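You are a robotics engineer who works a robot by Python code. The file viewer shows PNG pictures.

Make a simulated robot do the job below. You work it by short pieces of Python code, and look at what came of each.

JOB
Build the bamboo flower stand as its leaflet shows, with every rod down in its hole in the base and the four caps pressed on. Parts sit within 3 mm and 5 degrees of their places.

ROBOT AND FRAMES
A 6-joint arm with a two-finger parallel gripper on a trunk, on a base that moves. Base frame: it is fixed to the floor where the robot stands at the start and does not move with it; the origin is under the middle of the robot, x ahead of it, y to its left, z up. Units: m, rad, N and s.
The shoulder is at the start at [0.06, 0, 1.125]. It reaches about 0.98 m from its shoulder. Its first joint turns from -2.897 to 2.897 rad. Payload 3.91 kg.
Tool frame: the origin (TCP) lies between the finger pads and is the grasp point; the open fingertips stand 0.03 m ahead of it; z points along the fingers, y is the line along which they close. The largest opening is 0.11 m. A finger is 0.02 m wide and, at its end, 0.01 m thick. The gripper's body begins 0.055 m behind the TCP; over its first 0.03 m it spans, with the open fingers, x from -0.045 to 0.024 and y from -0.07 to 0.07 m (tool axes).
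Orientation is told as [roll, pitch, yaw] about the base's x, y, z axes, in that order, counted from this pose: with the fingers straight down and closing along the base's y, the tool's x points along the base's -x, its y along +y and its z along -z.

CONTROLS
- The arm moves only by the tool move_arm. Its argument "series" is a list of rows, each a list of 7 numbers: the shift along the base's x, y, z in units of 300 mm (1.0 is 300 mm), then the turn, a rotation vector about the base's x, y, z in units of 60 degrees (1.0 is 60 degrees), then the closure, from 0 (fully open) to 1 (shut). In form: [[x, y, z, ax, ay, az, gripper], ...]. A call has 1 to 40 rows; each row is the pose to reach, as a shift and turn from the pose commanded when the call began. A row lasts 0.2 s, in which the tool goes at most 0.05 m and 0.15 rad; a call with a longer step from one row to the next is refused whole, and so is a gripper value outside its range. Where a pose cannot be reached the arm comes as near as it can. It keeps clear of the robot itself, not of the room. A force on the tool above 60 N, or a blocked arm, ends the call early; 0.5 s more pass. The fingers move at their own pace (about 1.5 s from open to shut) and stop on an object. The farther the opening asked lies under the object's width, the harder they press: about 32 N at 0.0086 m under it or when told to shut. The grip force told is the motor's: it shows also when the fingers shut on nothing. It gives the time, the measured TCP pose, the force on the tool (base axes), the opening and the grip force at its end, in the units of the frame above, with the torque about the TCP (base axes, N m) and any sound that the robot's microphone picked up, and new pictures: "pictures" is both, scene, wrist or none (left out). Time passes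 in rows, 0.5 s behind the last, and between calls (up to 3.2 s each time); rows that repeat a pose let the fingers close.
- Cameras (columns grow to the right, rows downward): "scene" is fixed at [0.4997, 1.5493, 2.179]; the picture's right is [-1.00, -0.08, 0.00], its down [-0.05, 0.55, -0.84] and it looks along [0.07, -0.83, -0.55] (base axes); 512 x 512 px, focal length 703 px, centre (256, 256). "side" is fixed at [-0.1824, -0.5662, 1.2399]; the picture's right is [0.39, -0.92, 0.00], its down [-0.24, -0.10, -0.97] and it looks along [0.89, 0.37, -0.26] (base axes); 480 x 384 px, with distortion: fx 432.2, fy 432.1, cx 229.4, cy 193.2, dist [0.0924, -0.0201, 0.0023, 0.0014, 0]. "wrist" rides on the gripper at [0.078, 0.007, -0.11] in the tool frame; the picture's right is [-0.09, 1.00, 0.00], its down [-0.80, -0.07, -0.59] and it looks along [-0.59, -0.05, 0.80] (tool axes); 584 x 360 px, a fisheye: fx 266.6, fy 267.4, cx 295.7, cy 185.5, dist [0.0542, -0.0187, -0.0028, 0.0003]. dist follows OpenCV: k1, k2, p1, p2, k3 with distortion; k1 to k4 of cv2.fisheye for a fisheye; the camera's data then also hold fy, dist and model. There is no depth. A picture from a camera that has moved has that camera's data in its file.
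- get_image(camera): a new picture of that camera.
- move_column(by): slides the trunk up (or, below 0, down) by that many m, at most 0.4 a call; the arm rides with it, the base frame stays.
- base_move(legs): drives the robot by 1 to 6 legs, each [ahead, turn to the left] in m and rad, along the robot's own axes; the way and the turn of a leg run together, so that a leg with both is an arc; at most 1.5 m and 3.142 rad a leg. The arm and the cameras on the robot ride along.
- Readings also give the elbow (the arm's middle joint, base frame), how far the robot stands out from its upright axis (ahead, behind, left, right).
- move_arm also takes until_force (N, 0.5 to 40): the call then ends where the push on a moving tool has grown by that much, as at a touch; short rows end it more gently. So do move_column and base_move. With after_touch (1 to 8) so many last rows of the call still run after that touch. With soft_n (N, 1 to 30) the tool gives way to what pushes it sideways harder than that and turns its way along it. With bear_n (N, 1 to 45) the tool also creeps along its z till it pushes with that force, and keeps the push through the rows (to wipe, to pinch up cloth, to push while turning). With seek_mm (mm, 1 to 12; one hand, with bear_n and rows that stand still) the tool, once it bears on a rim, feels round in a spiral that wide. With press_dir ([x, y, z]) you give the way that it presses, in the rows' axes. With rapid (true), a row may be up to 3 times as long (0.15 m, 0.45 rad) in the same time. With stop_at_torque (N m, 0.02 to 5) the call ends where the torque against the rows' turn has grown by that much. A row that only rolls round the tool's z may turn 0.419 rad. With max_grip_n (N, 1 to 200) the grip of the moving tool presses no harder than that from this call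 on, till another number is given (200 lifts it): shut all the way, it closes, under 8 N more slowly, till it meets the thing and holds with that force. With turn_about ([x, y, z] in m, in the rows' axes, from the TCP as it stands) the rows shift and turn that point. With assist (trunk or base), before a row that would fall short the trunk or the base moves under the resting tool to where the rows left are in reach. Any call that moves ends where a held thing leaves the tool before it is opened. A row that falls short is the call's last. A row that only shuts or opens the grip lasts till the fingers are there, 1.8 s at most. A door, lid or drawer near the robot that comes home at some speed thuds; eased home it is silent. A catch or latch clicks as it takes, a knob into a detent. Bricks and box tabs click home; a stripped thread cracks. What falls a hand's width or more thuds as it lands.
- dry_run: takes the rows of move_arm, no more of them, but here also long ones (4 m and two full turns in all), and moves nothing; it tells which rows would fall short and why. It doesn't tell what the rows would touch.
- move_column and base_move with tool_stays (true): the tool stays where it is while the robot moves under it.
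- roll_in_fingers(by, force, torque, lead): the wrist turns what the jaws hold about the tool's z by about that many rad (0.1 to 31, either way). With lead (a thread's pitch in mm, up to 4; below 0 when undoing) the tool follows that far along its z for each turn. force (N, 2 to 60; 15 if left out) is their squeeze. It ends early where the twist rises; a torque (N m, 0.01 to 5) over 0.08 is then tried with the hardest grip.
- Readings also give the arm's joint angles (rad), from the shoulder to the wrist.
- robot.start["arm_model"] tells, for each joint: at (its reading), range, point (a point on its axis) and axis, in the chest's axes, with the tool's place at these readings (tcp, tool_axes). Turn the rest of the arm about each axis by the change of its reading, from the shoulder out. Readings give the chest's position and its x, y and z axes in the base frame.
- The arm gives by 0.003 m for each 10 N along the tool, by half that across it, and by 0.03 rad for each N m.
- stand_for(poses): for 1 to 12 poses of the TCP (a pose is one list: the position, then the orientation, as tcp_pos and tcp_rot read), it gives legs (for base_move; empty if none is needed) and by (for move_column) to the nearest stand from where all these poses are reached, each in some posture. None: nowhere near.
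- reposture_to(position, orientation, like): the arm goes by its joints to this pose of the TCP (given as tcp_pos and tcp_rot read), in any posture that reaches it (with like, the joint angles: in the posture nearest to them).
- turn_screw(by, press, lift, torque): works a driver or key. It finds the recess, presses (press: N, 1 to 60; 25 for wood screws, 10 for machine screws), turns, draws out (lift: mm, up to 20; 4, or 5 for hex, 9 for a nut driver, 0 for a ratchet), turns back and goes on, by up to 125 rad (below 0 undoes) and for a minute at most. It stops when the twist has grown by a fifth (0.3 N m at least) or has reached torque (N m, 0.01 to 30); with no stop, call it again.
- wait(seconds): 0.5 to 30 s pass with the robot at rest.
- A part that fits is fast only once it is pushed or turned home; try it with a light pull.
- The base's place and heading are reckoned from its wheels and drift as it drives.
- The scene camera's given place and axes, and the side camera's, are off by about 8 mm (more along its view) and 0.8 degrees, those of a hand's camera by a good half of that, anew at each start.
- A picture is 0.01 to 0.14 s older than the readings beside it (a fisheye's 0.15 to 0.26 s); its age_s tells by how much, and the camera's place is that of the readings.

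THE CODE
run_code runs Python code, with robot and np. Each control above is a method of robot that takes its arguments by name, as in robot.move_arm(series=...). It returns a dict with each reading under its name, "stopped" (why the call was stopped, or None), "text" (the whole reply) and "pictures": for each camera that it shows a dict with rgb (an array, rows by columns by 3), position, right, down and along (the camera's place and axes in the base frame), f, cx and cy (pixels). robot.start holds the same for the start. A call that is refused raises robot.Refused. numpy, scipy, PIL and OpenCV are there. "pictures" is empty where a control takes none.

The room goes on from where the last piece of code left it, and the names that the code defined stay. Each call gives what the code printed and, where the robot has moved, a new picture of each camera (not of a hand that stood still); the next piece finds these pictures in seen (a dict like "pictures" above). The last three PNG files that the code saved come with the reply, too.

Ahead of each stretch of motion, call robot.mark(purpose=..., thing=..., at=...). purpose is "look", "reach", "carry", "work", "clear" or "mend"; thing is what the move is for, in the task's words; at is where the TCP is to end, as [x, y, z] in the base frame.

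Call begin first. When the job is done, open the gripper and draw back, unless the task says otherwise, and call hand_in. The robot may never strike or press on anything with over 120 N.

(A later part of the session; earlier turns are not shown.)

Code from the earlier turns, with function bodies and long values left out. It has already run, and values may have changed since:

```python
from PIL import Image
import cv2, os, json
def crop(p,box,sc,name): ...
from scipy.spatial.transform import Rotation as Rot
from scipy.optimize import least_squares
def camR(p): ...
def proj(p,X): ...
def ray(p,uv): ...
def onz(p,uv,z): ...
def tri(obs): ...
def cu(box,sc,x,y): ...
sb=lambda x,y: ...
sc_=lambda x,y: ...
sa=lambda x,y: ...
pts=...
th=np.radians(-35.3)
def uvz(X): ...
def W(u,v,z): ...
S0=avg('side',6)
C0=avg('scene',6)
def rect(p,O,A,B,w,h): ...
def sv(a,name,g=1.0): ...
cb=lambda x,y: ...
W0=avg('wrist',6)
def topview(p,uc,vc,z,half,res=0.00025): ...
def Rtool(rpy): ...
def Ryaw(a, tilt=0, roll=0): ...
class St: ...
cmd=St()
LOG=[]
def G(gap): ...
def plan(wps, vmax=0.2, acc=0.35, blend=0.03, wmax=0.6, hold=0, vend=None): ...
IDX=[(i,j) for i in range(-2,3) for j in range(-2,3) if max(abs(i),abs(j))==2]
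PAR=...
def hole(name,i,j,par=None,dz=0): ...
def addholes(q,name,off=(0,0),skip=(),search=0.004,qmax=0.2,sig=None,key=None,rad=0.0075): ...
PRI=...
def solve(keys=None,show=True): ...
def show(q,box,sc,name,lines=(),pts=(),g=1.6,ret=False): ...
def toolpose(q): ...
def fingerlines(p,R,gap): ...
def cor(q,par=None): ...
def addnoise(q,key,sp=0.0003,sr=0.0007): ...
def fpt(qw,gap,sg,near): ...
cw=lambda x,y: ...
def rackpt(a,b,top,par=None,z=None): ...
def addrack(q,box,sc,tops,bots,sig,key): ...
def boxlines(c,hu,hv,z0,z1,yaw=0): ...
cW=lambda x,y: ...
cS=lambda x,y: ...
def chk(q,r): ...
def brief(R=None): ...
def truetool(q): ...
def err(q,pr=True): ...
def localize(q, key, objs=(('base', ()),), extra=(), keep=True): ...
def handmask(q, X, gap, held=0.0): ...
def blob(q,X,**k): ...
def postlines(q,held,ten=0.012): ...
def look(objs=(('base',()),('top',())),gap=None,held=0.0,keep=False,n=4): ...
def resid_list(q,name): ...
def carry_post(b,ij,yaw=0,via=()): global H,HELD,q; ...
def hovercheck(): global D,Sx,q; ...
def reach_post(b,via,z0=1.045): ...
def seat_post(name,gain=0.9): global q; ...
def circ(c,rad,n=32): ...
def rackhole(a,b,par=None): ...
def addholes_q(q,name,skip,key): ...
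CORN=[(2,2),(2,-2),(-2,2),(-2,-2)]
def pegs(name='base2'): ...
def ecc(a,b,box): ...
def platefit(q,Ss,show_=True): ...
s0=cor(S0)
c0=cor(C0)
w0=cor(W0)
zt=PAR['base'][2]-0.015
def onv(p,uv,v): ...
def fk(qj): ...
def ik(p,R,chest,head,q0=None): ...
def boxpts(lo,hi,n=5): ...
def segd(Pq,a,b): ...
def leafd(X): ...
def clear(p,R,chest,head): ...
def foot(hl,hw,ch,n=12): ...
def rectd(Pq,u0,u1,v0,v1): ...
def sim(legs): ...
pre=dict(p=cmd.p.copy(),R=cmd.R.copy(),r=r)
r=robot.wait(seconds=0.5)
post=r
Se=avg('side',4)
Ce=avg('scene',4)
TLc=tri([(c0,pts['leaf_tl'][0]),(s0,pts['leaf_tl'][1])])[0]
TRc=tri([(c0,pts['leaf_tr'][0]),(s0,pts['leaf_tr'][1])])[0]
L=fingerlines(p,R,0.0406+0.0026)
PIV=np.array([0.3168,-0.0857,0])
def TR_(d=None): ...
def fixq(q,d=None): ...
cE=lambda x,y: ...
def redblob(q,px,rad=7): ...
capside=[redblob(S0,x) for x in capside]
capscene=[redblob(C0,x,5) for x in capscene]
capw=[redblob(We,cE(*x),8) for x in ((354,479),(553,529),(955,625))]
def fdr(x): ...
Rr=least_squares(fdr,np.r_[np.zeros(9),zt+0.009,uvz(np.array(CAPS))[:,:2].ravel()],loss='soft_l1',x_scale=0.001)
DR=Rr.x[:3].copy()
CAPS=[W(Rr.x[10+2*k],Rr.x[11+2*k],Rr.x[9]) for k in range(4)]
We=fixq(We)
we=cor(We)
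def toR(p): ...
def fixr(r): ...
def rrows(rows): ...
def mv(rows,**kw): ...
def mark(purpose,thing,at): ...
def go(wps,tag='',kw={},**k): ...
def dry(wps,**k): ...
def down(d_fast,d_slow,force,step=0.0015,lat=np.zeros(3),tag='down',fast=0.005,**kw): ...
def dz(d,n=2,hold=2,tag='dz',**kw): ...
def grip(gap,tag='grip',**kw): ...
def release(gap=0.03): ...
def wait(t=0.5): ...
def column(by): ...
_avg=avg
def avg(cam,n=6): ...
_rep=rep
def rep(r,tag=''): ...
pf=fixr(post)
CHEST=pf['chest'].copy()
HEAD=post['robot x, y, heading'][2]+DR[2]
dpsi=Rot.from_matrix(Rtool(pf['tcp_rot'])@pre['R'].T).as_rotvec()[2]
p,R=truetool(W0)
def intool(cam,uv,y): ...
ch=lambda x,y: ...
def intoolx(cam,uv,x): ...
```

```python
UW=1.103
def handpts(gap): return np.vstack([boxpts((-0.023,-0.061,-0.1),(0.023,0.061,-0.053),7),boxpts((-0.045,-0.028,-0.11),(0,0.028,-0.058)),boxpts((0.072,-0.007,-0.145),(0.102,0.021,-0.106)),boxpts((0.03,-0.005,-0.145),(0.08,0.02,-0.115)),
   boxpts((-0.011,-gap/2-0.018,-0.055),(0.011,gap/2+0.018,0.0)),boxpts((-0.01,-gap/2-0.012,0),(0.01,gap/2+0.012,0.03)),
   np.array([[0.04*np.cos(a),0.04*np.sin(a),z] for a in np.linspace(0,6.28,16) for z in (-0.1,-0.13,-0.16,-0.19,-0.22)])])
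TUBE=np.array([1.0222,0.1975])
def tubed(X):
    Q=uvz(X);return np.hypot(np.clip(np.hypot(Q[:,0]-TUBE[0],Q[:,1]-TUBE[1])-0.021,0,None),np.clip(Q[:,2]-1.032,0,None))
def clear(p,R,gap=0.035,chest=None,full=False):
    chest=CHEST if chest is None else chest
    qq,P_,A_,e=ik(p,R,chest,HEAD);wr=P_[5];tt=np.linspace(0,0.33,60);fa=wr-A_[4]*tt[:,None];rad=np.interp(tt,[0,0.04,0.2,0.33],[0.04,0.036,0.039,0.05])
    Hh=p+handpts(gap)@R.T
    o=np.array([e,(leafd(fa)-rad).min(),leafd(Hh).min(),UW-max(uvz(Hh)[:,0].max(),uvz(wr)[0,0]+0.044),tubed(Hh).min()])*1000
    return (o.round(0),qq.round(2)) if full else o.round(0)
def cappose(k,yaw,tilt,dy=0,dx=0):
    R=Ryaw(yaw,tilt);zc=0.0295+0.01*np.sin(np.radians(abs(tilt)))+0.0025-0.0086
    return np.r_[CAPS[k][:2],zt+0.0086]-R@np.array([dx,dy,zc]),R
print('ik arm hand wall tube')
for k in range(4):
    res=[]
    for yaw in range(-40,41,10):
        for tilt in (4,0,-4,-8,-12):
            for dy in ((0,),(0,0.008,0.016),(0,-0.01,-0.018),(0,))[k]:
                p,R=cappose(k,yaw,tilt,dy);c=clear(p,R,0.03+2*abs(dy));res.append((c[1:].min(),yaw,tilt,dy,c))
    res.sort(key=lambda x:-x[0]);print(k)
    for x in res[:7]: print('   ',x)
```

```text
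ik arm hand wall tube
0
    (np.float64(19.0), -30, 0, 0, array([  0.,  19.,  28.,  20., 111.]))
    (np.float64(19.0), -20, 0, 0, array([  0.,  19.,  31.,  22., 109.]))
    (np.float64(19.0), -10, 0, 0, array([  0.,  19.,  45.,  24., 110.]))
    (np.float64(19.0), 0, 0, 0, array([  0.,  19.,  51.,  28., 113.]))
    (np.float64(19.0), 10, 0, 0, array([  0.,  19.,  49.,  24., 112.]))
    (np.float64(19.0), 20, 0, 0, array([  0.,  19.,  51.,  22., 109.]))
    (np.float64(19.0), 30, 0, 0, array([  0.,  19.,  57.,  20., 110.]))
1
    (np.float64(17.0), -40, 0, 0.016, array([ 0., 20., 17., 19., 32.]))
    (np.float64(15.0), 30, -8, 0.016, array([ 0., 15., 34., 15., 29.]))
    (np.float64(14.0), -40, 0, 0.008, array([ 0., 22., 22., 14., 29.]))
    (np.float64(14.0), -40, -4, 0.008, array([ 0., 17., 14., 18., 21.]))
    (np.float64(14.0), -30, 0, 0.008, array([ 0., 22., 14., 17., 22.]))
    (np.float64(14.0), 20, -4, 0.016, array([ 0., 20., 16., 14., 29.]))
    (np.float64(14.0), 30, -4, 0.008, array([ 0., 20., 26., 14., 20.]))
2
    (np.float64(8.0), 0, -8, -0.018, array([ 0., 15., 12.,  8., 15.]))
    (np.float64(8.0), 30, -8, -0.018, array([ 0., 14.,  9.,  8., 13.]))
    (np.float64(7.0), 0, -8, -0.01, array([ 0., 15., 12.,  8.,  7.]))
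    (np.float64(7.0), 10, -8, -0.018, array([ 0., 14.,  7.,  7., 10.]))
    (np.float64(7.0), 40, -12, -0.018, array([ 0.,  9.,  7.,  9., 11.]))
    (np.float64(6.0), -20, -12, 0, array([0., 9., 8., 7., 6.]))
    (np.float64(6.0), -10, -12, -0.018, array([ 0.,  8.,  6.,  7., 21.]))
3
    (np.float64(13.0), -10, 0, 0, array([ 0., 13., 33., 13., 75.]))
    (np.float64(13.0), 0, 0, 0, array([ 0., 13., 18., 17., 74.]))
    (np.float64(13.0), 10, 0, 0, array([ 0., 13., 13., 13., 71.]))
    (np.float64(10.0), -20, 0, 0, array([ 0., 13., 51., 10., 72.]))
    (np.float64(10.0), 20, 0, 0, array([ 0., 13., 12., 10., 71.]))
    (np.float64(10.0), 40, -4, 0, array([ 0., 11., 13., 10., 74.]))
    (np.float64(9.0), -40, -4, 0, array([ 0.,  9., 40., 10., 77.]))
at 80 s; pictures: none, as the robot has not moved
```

```python
def pathcheck(wps,chest=None,**k):
    rows,_=plan(wps,**k);out=[]
    for a in rows:
        p=cmd.p+np.array(a[:3])*0.3;R=Rot.from_rotvec(np.array(a[3:6])*np.radians(60)).as_matrix()@cmd.R
        out.append(clear(p,R,max(0.11*(1-a[6]),0.015),chest))
    out=np.array(out);print(len(rows),'rows; ik',out[:,0].max(),'min arm/hand/wall/tube',out[:,1:].min(0),out[:,1:].argmin(0));return out
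p1,R1=cappose(0,15,0)
wp=[(W(1.025,-0.022,1.14),R1,0.036),(W(1.028,-0.012,1.0),R1,None),(p1+[0,0,0.05],R1,None)]
o=pathcheck(wp,vmax=0.18,blend=0.05);dry(wp+[(p1,R1,None)],vmax=0.18,blend=0.05)
if o[:,1:].min()>12:
    r=go(wp,'above cap1',vmax=0.18,blend=0.05,hold=3)
    Wf=avg('wrist',6);Sf=avg('side',4);addnoise(Wf,'Wf',0.0008,0.0015)
    p,R=truetool(Wf);L=fingerlines(p,R,0.036+0.0026)
    show(cor(Wf),(150,0,584,250),3.3,'a.png',pts=CAPS+[W(0.9618,0.0004,zt)],lines=[[W(UW,-0.14,zt),W(UW,0.46,zt)],circ(W(*TUBE,zt),0.021)],g=2.0)
    show(cor(Sf),(330,60,480,270),5,'b.png',lines=L,pts=CAPS,g=2.0)
```

```text
13 rows; ik 0.0 min arm/hand/wall/tube [ 51.  13.  23. 110.] [12  9 10 12]
15 every row is in reach
above cap1 t=83.7 uvz=[1.0306 0.0033 0.9422] dcmd=[ 1.   1.  -0.7] drot=[-4.8 -1.3 -0.3] F=[-0.3 -0.5 -0.7] T=[ 0.04 -0.01  0.01] gap=0.0364 gf=0.1 chest=1.183 stop=None
    ['mean force: [0.1, -0.15, -0.22]']
at 84 s; pictures: scene, wrist, side, a.png, b.png
```

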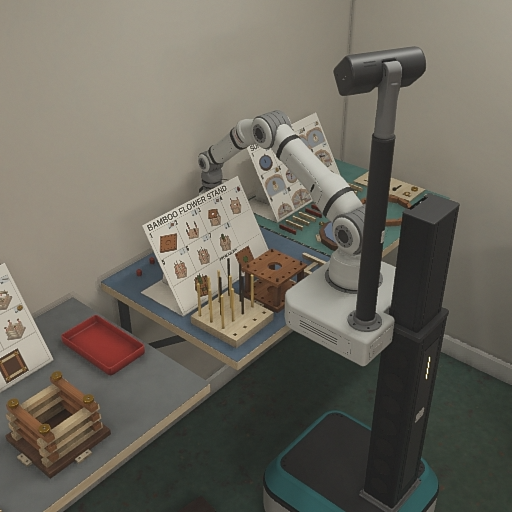

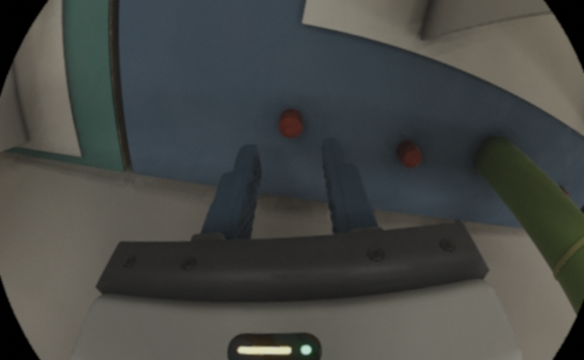

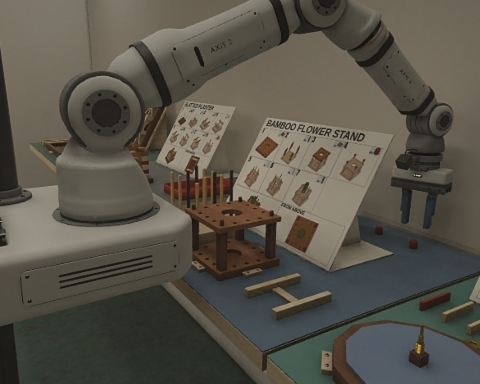

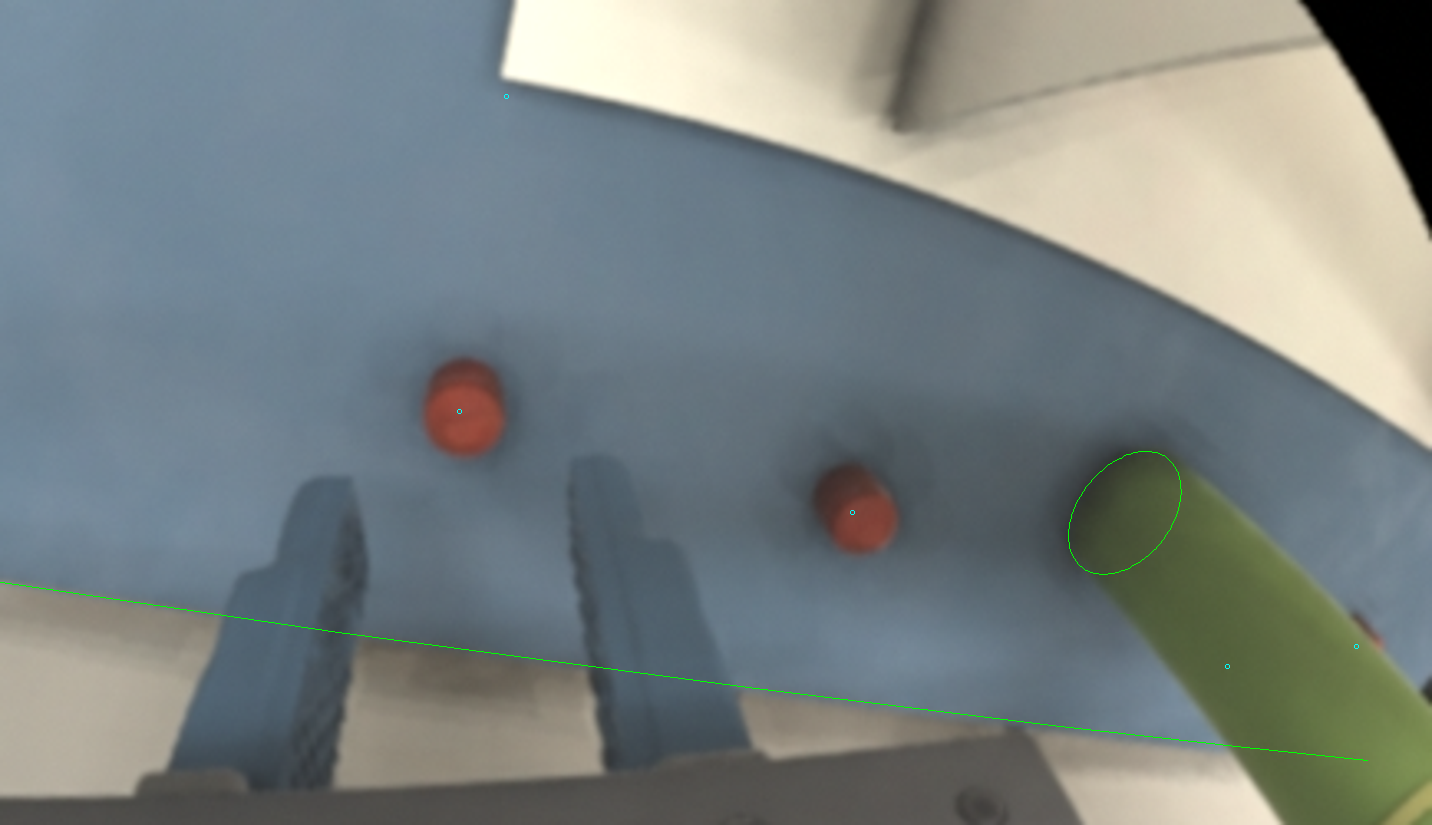

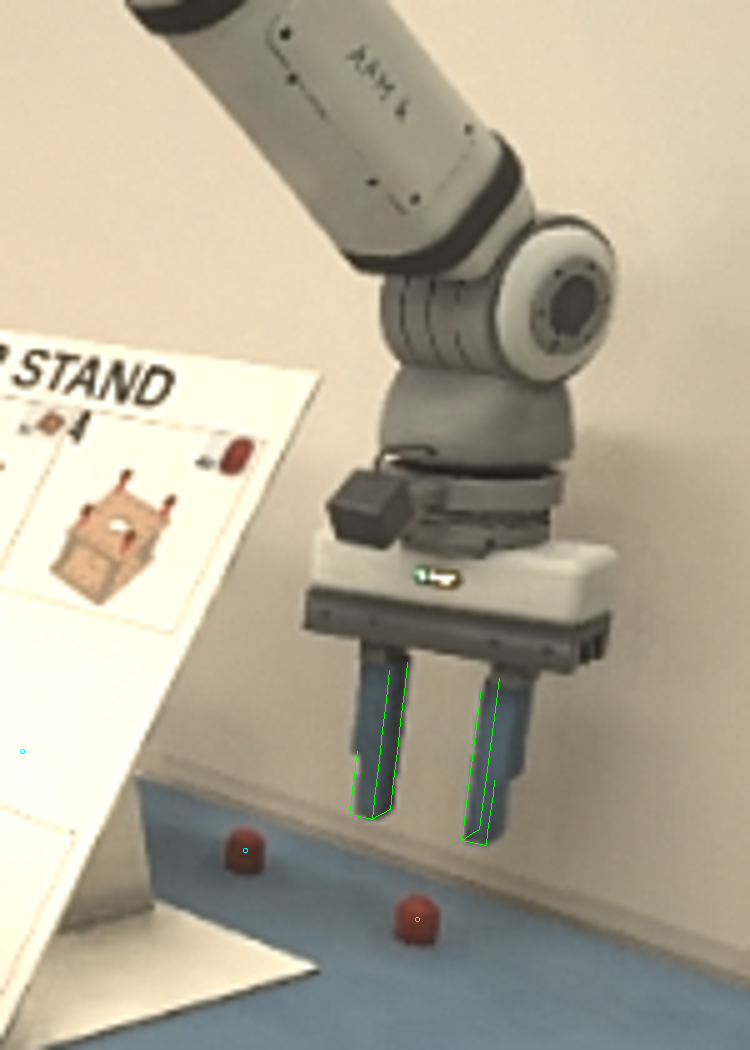

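```python
def redcontour(q,px,rad,up=6,lev=0.5):
    x0,y0=int(round(px[0])),int(round(px[1]));sub=q['rgb'][y0-rad:y0+rad+1,x0-rad:x0+rad+1].astype(np.float32)
    sub=cv2.resize(sub,None,fx=up,fy=up,interpolation=cv2.INTER_CUBIC);wv=(sub[:,:,0]-sub[:,:,2])/(sub[:,:,0]+sub[:,:,2]+1)
    c=wv.shape[0]//2;fg=np.median(wv[c-up*2:c+up*2,c-up*2:c+up*2]);bg=np.median(np.r_[wv[0],wv[-1],wv[:,0],wv[:,-1]])
    m=(wv>bg+(fg-bg)*lev).astype(np.uint8);cs,_=cv2.findContours(m,cv2.RETR_EXTERNAL,cv2.CHAIN_APPROX_NONE)
    cs=[k for k in cs if cv2.pointPolygonTest(k,(float(c),float(c)),False)>=0][0][:,0,:].astype(float)
    cs=cs[::max(1,len(cs)//60)];return (cs+0.5)/up-0.5+[x0-rad,y0-rad]
ANG=np.linspace(0,2*np.pi,40,endpoint=False)
def capcloud(b,ax,sh):
    r_,h1,h2,r2=sh;ax=ax/np.linalg.norm(ax);e1=np.cross(ax,[1,0,0]);e1/=np.linalg.norm(e1);e2=np.cross(ax,e1)
    ring=np.cos(ANG)[:,None]*e1+np.sin(ANG)[:,None]*e2
    return np.vstack([b+ax*h+ring*rr for h,rr in ((0,r_),(h1,r_),(h2,r2))])
from scipy.spatial import ConvexHull
def hulld(cam,cloud,cs):
    eq=ConvexHull(proj(cam,cloud)).equations;return (cs@eq[:,:2].T+eq[:,2]).max(1)
wf=cor(Wf);cw1=redcontour(Wf,(290.3,123.5),22);cw2=redcontour(Wf,(409,154),22);cs1=redcontour(S0,capside[0],9);cs2=redcontour(S0,capside[1],9)
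Z=np.array([0,0,1.])
def f(x):
    sh=x[:4];o=[]
    for cam,cs,k in ((wf,cw1,0),(wf,cw2,1),(s0,cs1,2),(s0,cs2,3)): o.append(hulld(cam,capcloud(W(x[4+2*k],x[5+2*k],zt),Z,sh),cs))
    return np.concatenate(o)
Rr=least_squares(f,np.r_[0.0085,0.014,0.019,0.005,np.tile(uvz(np.array(CAPS[:2]))[:,:2].ravel(),2)],x_scale=0.001);print((Rr.x*1000).round(2),np.sqrt((Rr.fun**2).mean()))
SH=Rr.x[:4].copy();cap1=W(Rr.x[4],Rr.x[5],zt);cap2=W(Rr.x[6],Rr.x[7],zt);print(uvz(truetool(Wf)[0]))
print('strut foot',uvz(onz(wf,[cu((150,0),3.3,897,130),cu((150,0),3.3,1320,43)],zt+0.002)),'foot',uvz(onz(wf,[cu((150,0),3.3,500,78)],zt+0.002)))
def hl(cam,cloud): return cloud[list(ConvexHull(proj(cam,cloud)).vertices)+[ConvexHull(proj(cam,cloud)).vertices[0]]]
Image.fromarray(np.hstack([show(wf,(265,98,315,148),10,None,lines=[hl(wf,capcloud(cap1,Z,SH))],g=2,ret=True),show(wf,(385,130,435,180),10,None,lines=[hl(wf,capcloud(cap2,Z,SH))],g=2,ret=True),show(s0,(403,234,423,254),25,None,lines=[hl(s0,capcloud(W(Rr.x[8],Rr.x[9],zt),Z,SH))],g=2,ret=True)])).save('a.png')
```

```text
[   8.41   13.54   18.05    3.63 1029.56    3.33 1037.19  104.65 1031.38    3.59 1038.14  103.35] 0.23659343843958625
[[1.0298 0.0042 0.9446]]
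strut foot [[0.9475 0.0826 0.8629]
 [0.8738 0.1972 0.8629]] foot [[ 0.9581 -0.0017  0.8629]]
at 84 s; pictures: a.png
```

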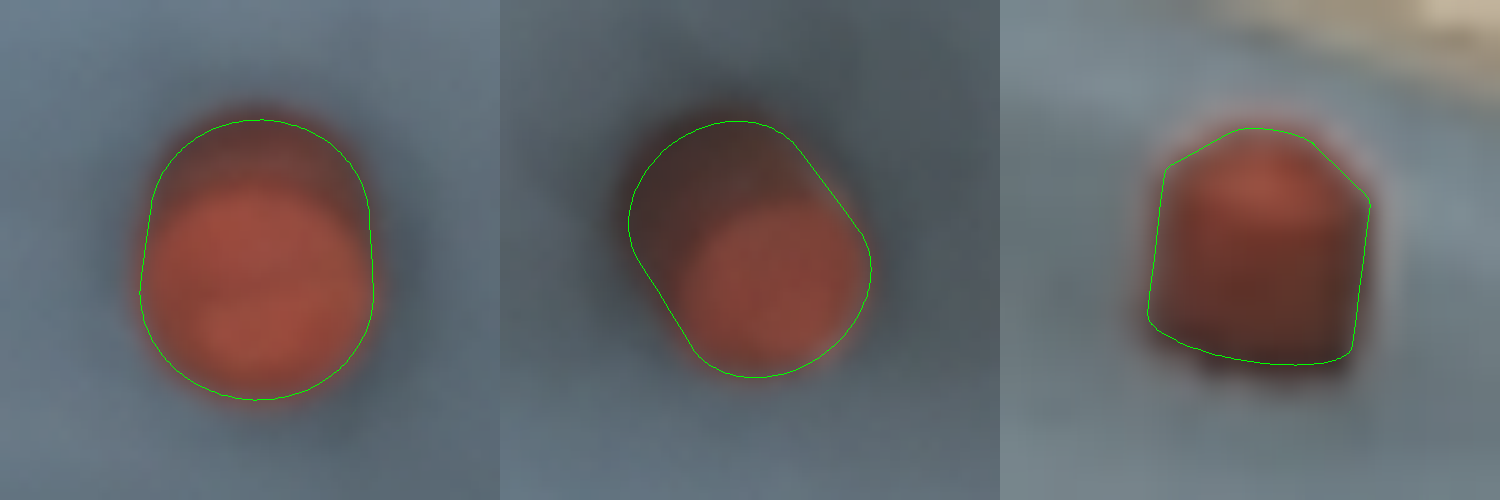

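```python
r=go([(np.r_[(cmd.p+W(-0.0002,-0.0008,0))[:2],0.902],None,None)],'down',vmax=0.08,hold=0)
r=down(0,0.009,5,step=0.003)
r=grip(0.0)
def capinhand(q,b0,tiltfree=False):
    qc=cor(q);p,R=truetool(q);cs=redcontour(q,proj(qc,b0+[0,0,0.009])[0],27)
    def f(x): return np.r_[hulld(qc,capcloud(W(x[0],x[1],b0[2]),Z,SH+[x[2],0,0,0]),cs)/0.3,x[2]/0.0005]
    Rr=least_squares(f,np.r_[uvz(b0)[0,:2],0],loss='soft_l1',x_scale=0.001);b=W(Rr.x[0],Rr.x[1],b0[2])
    print('cap',(Rr.x*1000).round(2),'rms',(np.sqrt((Rr.fun**2).mean())*0.3).round(2),'in tool',((b-p)@R*1000).round(2),'axis',(-Z@R).round(4))
    c=proj(qc,b)[0].astype(int);im=show(qc,(c[0]-45,c[1]-35,c[0]+45,c[1]+50),9,None,lines=[hl(qc,capcloud(b,Z,SH+[Rr.x[2],0,0,0]))],g=2.2,ret=True)
    return (b-p)@R,Z@R,im
Wg=avg('wrist',8);addnoise(Wg,'Wg');Sg=avg('side',4)
CH,CAX,im=capinhand(Wg,cap1);Image.fromarray(im).save('a.png')
p,R=truetool(Wg);print(uvz(p))
show(cor(Sg),(330,100,480,270),6,'b.png',lines=fingerlines(p,R,0.018),g=2.0)
```

```text
down t=84.9 uvz=[1.028  0.0005 0.9023] dcmd=[-1.3 -0.9  0.3] drot=[-4.8 -1.3 -0.3] F=[0.6 0.7 0.1] T=[-0.01 -0.02  0.01] gap=0.0364 gf=0.1 chest=1.183 stop=None
down t=85.9 uvz=[1.0289 0.     0.8919] dcmd=[-0.5 -1.4 -1.1] drot=[-4.8 -1.3 -0.3] F=[ 0.2 -0.4 -0.4] T=[-0.04 -0.03 -0.01] gap=0.0364 gf=0.1 chest=1.183 stop=None
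grip t=86.9 uvz=[1.0274 0.0023 0.8911] dcmd=[-2.   0.8 -1.9] drot=[-4.8 -1.3 -0.3] F=[ 0.4 -0.2  0.2] T=[-0.02 -0.01 -0.03] gap=0.0001 gf=24.6 chest=1.183 stop=None
    ['mean force: [-0.06, 0.1, 0.04]']
Traceback (most recent call last):
  File "code45", line 13, in <module>
    CH,CAX,im=capinhand(Wg,cap1);Image.fromarray(im).save('a.png')
              ~~~~~~~~~^^^^^^^^^
  File "code45", line 6, in capinhand
    qc=cor(q);p,R=truetool(q);cs=redcontour(q,proj(qc,b0+[0,0,0.009])[0],27)
                                 ~~~~~~~~~~^^^^^^^^^^^^^^^^^^^^^^^^^^^^^^^^^
  File "code44", line 7, in redcontour
    cs=[k for k in cs if cv2.pointPolygonTest(k,(float(c),float(c)),False)>=0][0][:,0,:].astype(float)
       ~~~~~~~~~~~~~~~~~~~~~~~~~~~~~~~~~~~~~~~~~~~~~~~~~~~~~~~~~~~~~~~~~~~~~~~^^^
IndexError: list index out of range
at 87 s; pictures: scene, wrist, side
```

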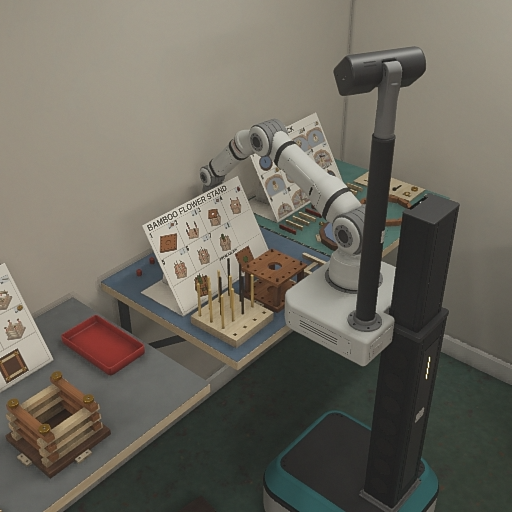

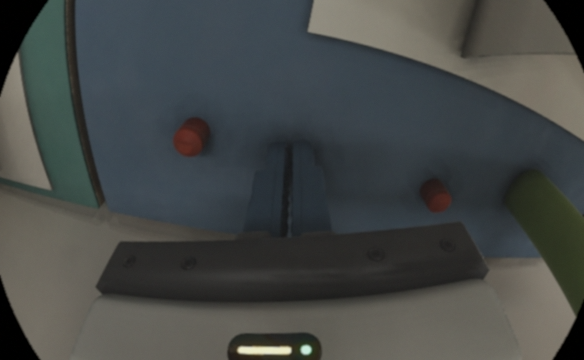

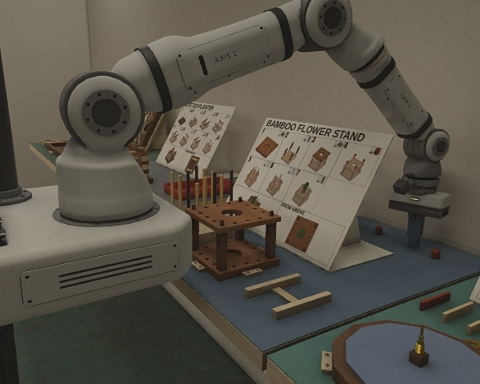

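```python
wg=cor(Wg);print(uvz(truetool(Wg)[0]))
b=onz(wg,[[192,137]],zt+0.009)[0];print(uvz(b));b[2]=zt
Sg=avg('side',6);Wg=avg('wrist',8);addnoise(Wg,'Wg')
_,_,im=capinhand(Wg,b)
p,R=truetool(Wg)
Image.fromarray(np.hstack([im,show(cor(Wg),(245,120,335,205),9,None,lines=fingerlines(p,R,0.003),g=2.6,ret=True)])).save('a.png')
show(cor(Sg),(385,205,455,270),16,'b.png',lines=fingerlines(p,R,0.003)+[hl(cor(Sg),capcloud(b,Z,SH))],g=2.4)
print(LOG[-1]['r']['text'])
```

```text
[[1.0286 0.0011 0.8923]]
[[ 1.0214 -0.0557  0.8699]]
cap [1022.58  -57.02    0.21] rms 0.54 in tool [ 20.75 -54.48  31.61] axis [0.0014 0.0041 1.    ]
t: 86.9
tcp_pos: [0.8294, -0.6, 0.8911]
tcp_rot: [-0.005, 0.0, -0.371]
contact_force: [0.2, -0.4, 0.2]
mean force: [-0.06, 0.1, 0.04]
wrist_torque: [-0.02, 0.0, -0.03]
finger_gap: 0.0001
grasp_force: 24.6
joint angles: [0.154, 1.107, 0.0, 1.237, -0.005, 0.796, -0.424]
elbow: [0.6243, -0.3902, 1.3263]
trunk travel left (down, up): [-0.608, 0.002]
robot x, y, heading: [0.3169, -0.0858, -0.643]
stands out: [0.77, 0.26, 0.263, 0.263]
chest position: [0.3162, -0.0867, 1.183]
chest axes: [[0.7994, -0.6008, -0.0003], [0.6008, 0.7994, 0.0], [0.0002, -0.0002, 1.0]]
at 87 s; pictures: a.png, b.png
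```

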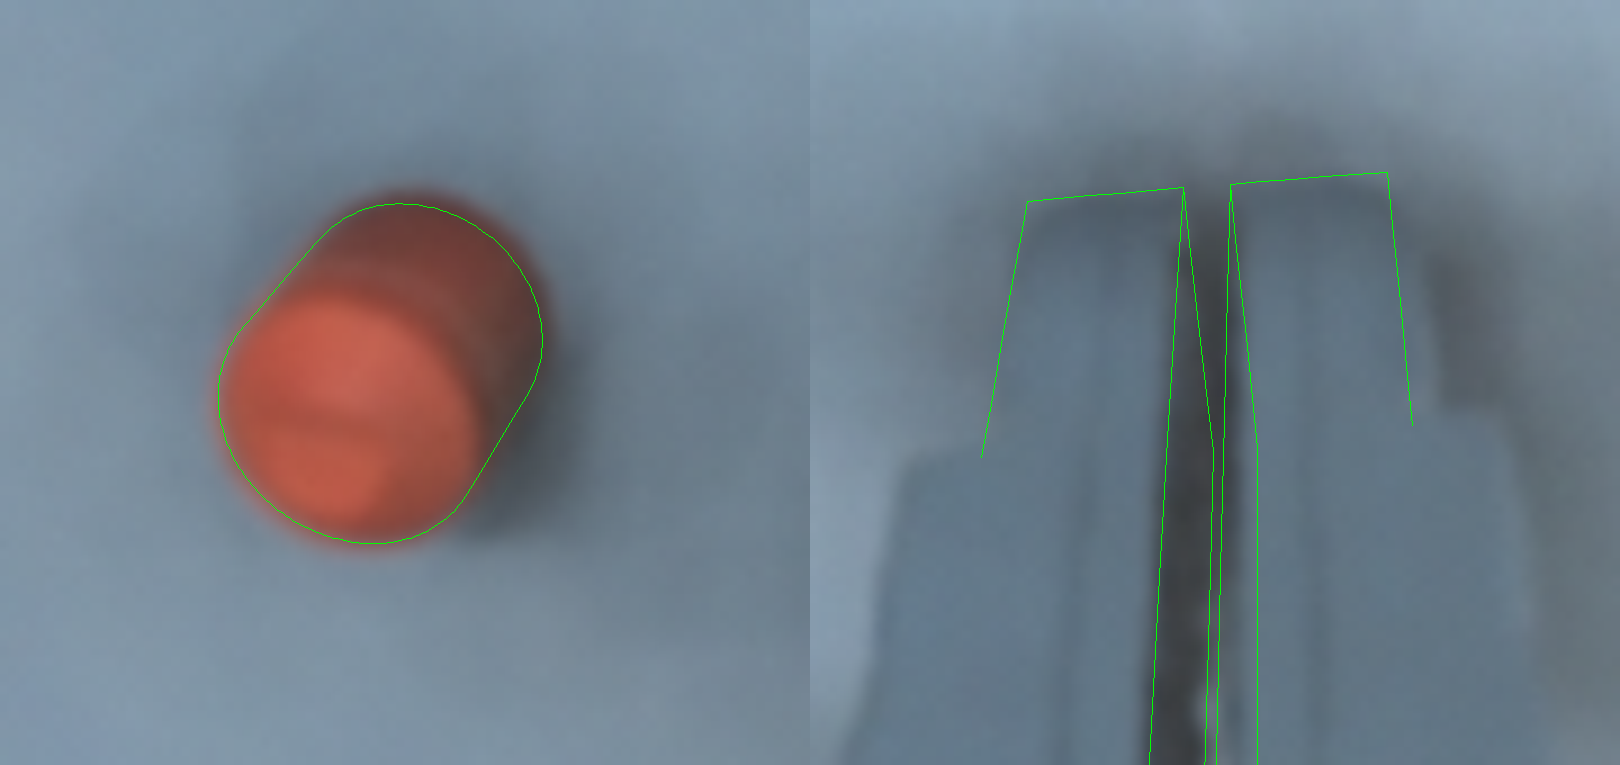

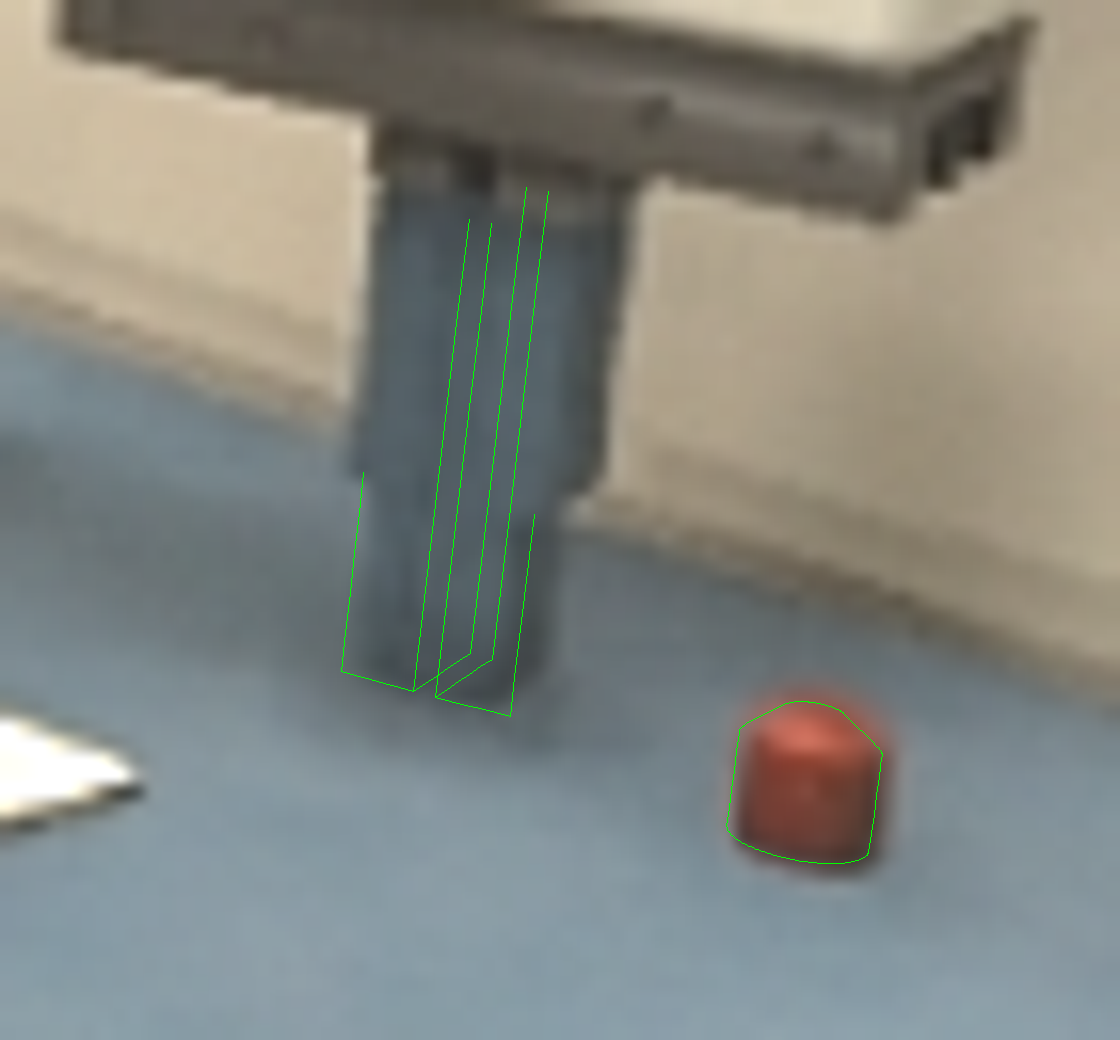

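```python
p,R=truetool(Wg);cap1=p+R@np.array([20.75,-54.48,31.61])/1000
tg=np.r_[(cmd.p+(cap1-p))[:2],0.8935]
mark('mend','first cap',tg)
wp=[(cmd.p+[0,0,0.036],None,0.034),(tg+[0,0,0.036],None,0.034),(tg,None,0.034)]
pathcheck(wp,vmax=0.1,blend=0.012)
r=go(wp,'at cap1',vmax=0.1,blend=0.012,hold=3)
Wg=avg('wrist',8);addnoise(Wg,'Wg');CH,CAX,im=capinhand(Wg,cap1);Image.fromarray(im).save('a.png')
```

```text
10 rows; ik 0.0 min arm/hand/wall/tube [ 23.  33.  23. 111.] [0 2 0 0]
at cap1 t=89.6 uvz=[ 1.0224 -0.0579  0.894 ] dcmd=[-1.  -1.3  0.5] drot=[-2.9 -0.8 -0.3] F=[ 0.1 -0.2  0.3] T=[0.04 0.02 0.02] gap=0.0337 gf=0.0 chest=1.183 stop=None
    ['mean force: [-0.21, 0.21, -0.2]']
cap [1023.81  -57.52    0.08] rms 0.34 in tool [ 0.64  0.65 34.62] axis [0.0004 0.002  1.    ]
at 90 s; pictures: scene, wrist, side, a.png
```

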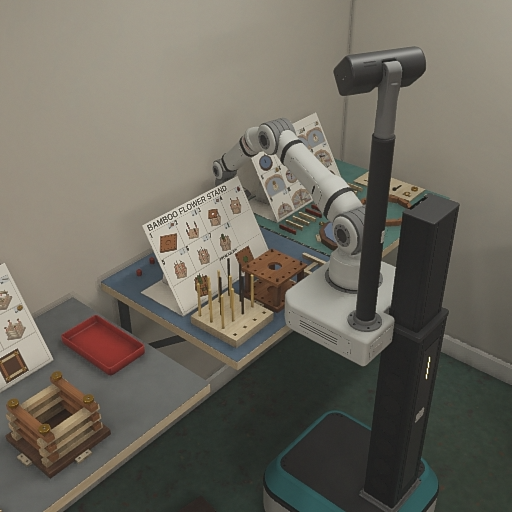

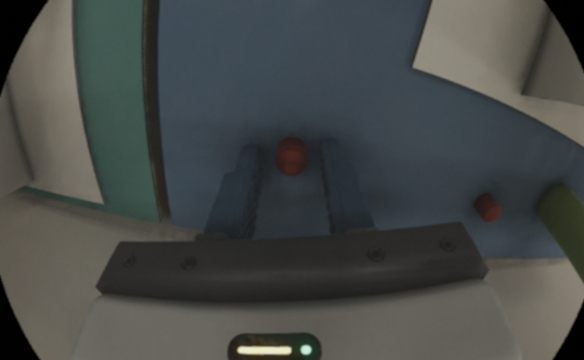

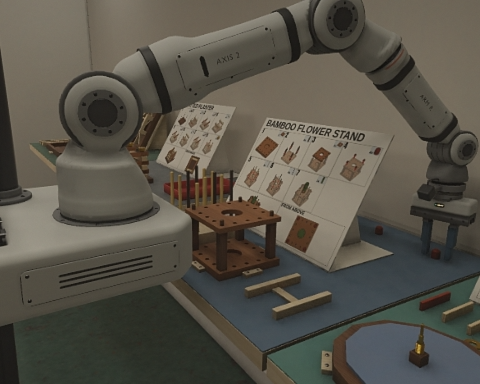

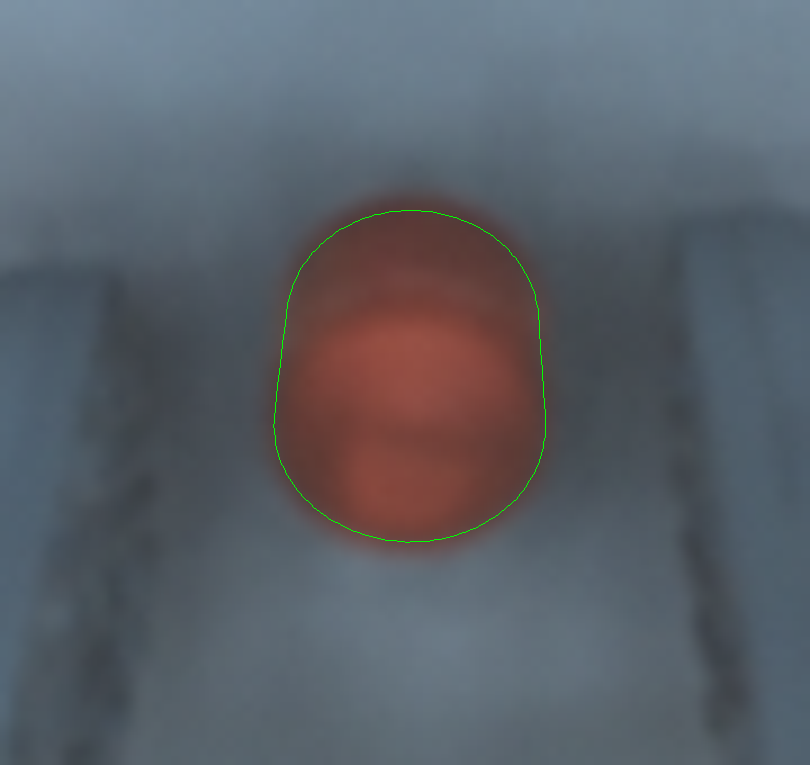

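```python
r=mv([[0,0,-0.0015/0.3,0,0,0,G(0.026)],[0,0,-0.0015/0.3,0,0,0,G(0.015)],[0,0,-0.0015/0.3,0,0,0,G(0.015)]],max_grip_n=6);cmd.p=cmd.p+[0,0,-0.0015];cmd.gap=0.015;rep(r,'grip')
Wg=avg('wrist',8);addnoise(Wg,'Wg');CH,CAX,im=capinhand(Wg,cap1);Image.fromarray(im).save('a.png')
```

```text
grip t=91.5 uvz=[ 1.0228 -0.0578  0.8933] dcmd=[-0.6 -1.1  1.3] drot=[-1.5  1.7 -0.3] F=[-0.4  0.6 -0.1] T=[-0.03  0.    0.02] gap=0.0173 gf=7.2 chest=1.183 stop=None
    ['mean force: [-0.25, 0.23, 0.4]']
cap [1023.24  -57.01    0.05] rms 0.54 in tool [ 0.76 -0.05 32.49] axis [-0.0025  0.0016  1.    ]
at 92 s; pictures: scene, wrist, side, a.png
```

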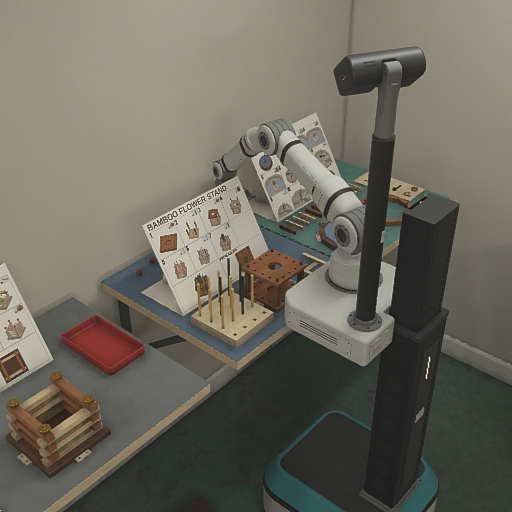

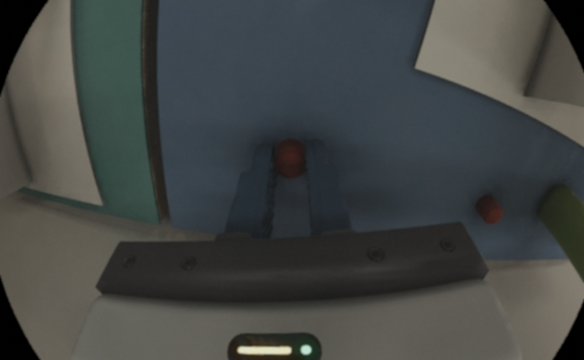

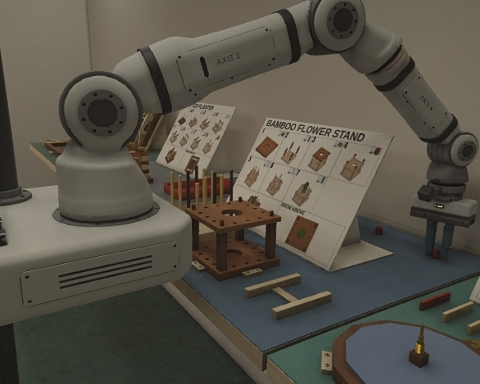

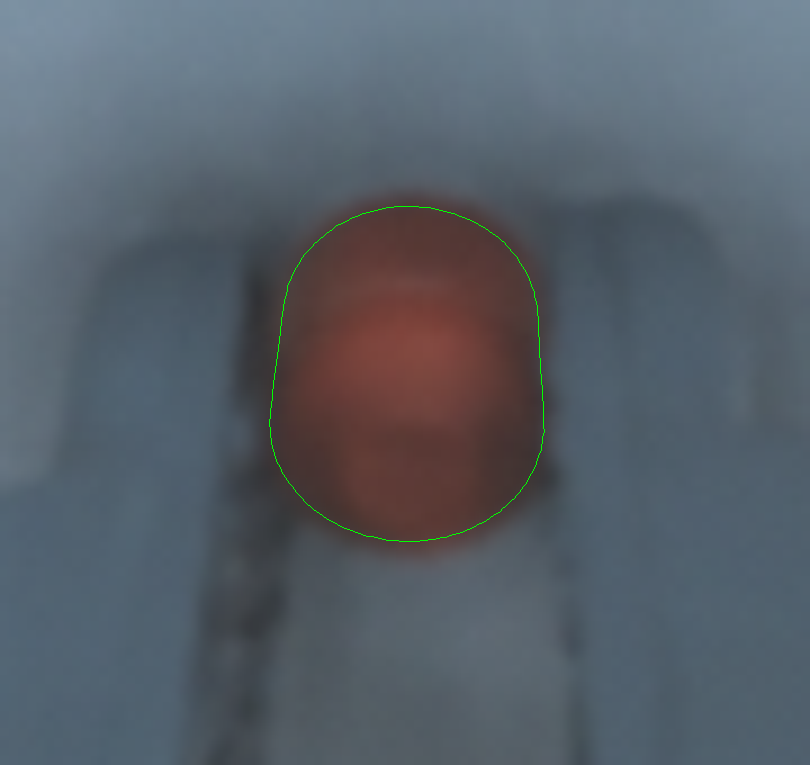

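```python
print('neighbour leaflet corner',uvz(onz(we,[[168,186]],1.125)),uvz(onz(we,[[225,31]],zt)))
_leafd=leafd
def leafd(X):
    Q=uvz(X);d3=np.hypot(segd(Q[:,[0,2]],(0.78,0.864),(0.94,1.13)),np.clip(Q[:,1]+0.17,0,None));return np.minimum(_leafd(X),d3)
PAR['plate']=np.array([PAR['base2'][0]+0.0003,PAR['base2'][1],PAR['base2'][2]+0.0902,PAR['base2'][3]])
def peg(ij): return hole('plate',*ij,dz=0.0098)
Rn=Ryaw(0);H=peg((2,-2));tg=H+[0,0,0.008]-Rn@CH
mark('carry','first cap',tg-[0,0,0.018])
wp=[(cmd.p+W(0,0,0.04),None,None),(W(0.97,-0.085,1.02),Rn,None),(W(0.80,-0.075,1.06),Rn,None),(tg+[0,0,0.035],Rn,None),(tg,Rn,None)]
o=pathcheck(wp,vmax=0.2,blend=[0.02,0.06,0.06,0.02]);print(o.T)
dry(wp,vmax=0.2,blend=[0.02,0.06,0.06,0.02])
```

```text
neighbour leaflet corner [[ 1.0454 -0.1993  1.125 ]] [[ 0.9004 -0.1994  0.8609]]
19 rows; ik 0.0 min arm/hand/wall/tube [ 30.  18.  29. 168.] [0 7 0 0]
[[  0.   0.   0.   0.   0.   0.   0.   0.   0.   0.   0.   0.   0.   0.   0.   0.   0.   0.   0.]
 [ 30.  43.  57.  71.  83.  88.  96. 107. 126. 145. 159. 171. 186. 201. 212. 218. 214. 207. 205.]
 [ 74.  68.  63.  59.  51.  26.  20.  18.  36.  57.  65.  81.  99. 114. 125. 131. 127. 120. 118.]
 [ 29.  29.  37.  53.  71.  99. 135. 174. 212. 247. 276. 299. 321. 339. 353. 362. 365. 365. 365.]
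 [168. 169. 173. 181. 192. 204. 217. 232. 252. 266. 273. 272. 273. 275. 279. 282. 281. 278. 277.]]
19 every row is in reach
at 92 s; pictures: scene, wrist, side
```

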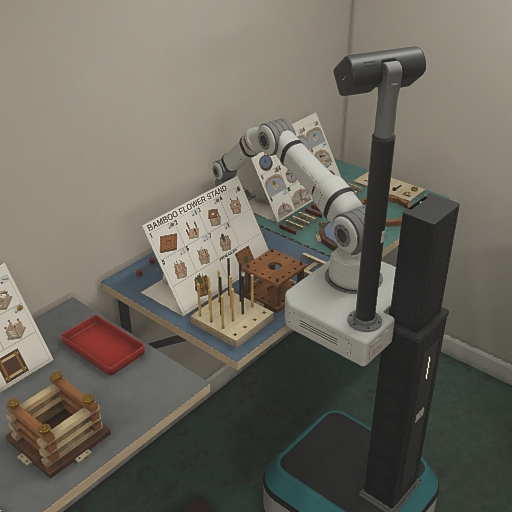

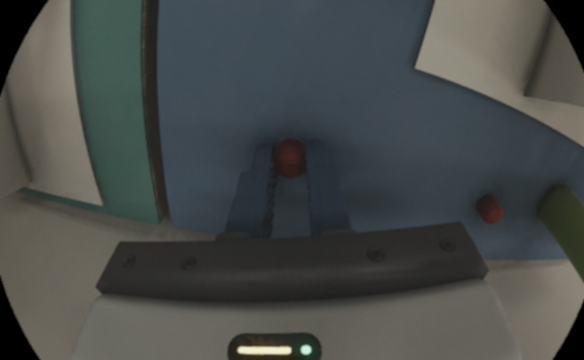

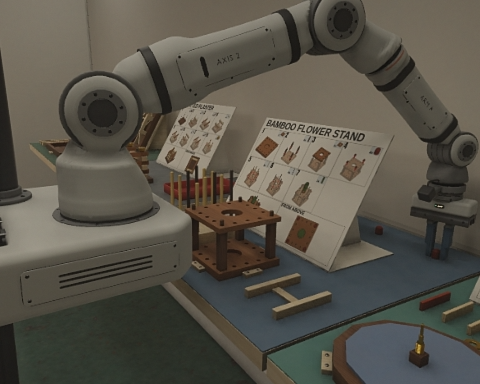

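```python
wp=[(cmd.p+W(0,-0.005,0.04),None,None),(W(0.97,-0.095,1.02),Rn,None),(W(0.80,-0.09,1.06),Rn,None),(tg+[0,0,0.035],Rn,None),(tg,Rn,None)]
r=go(wp,'cap hover',vmax=0.2,blend=[0.02,0.06,0.06,0.02],hold=3)
Wh=avg('wrist',8);addnoise(Wh,'Wh',0.002,0.003);Sh=avg('side',4);Wh['gap']=0.0;Wh['held']=0.033
show(cor(Wh),(150,0,584,250),3.3,'a.png',pts=[hole('plate',*k) for k in IDX]+[peg(k) for k in CORN],g=2.0)
p,R=truetool(Wh);sh=cor(Sh)
show(sh,(235,165,305,240),14,'b.png',lines=[hl(sh,capcloud(p+R@CH,R@CAX,SH))],pts=[hole('plate',*k) for k in IDX]+[peg(k) for k in CORN],g=2.0)
```

```text
cap hover t=96.2 uvz=[0.6901 0.0912 1.0154] dcmd=[-2.6  0.1 -1. ] drot=[-3.   2.   0.5] F=[ 0.1 -0.1  0.4] T=[0.01 0.02 0.  ] gap=0.0173 gf=7.2 chest=1.183 stop=None
    ['mean force: [0.2, 0.31, -0.3]']
at 96 s; pictures: scene, wrist, side, a.png, b.png
```

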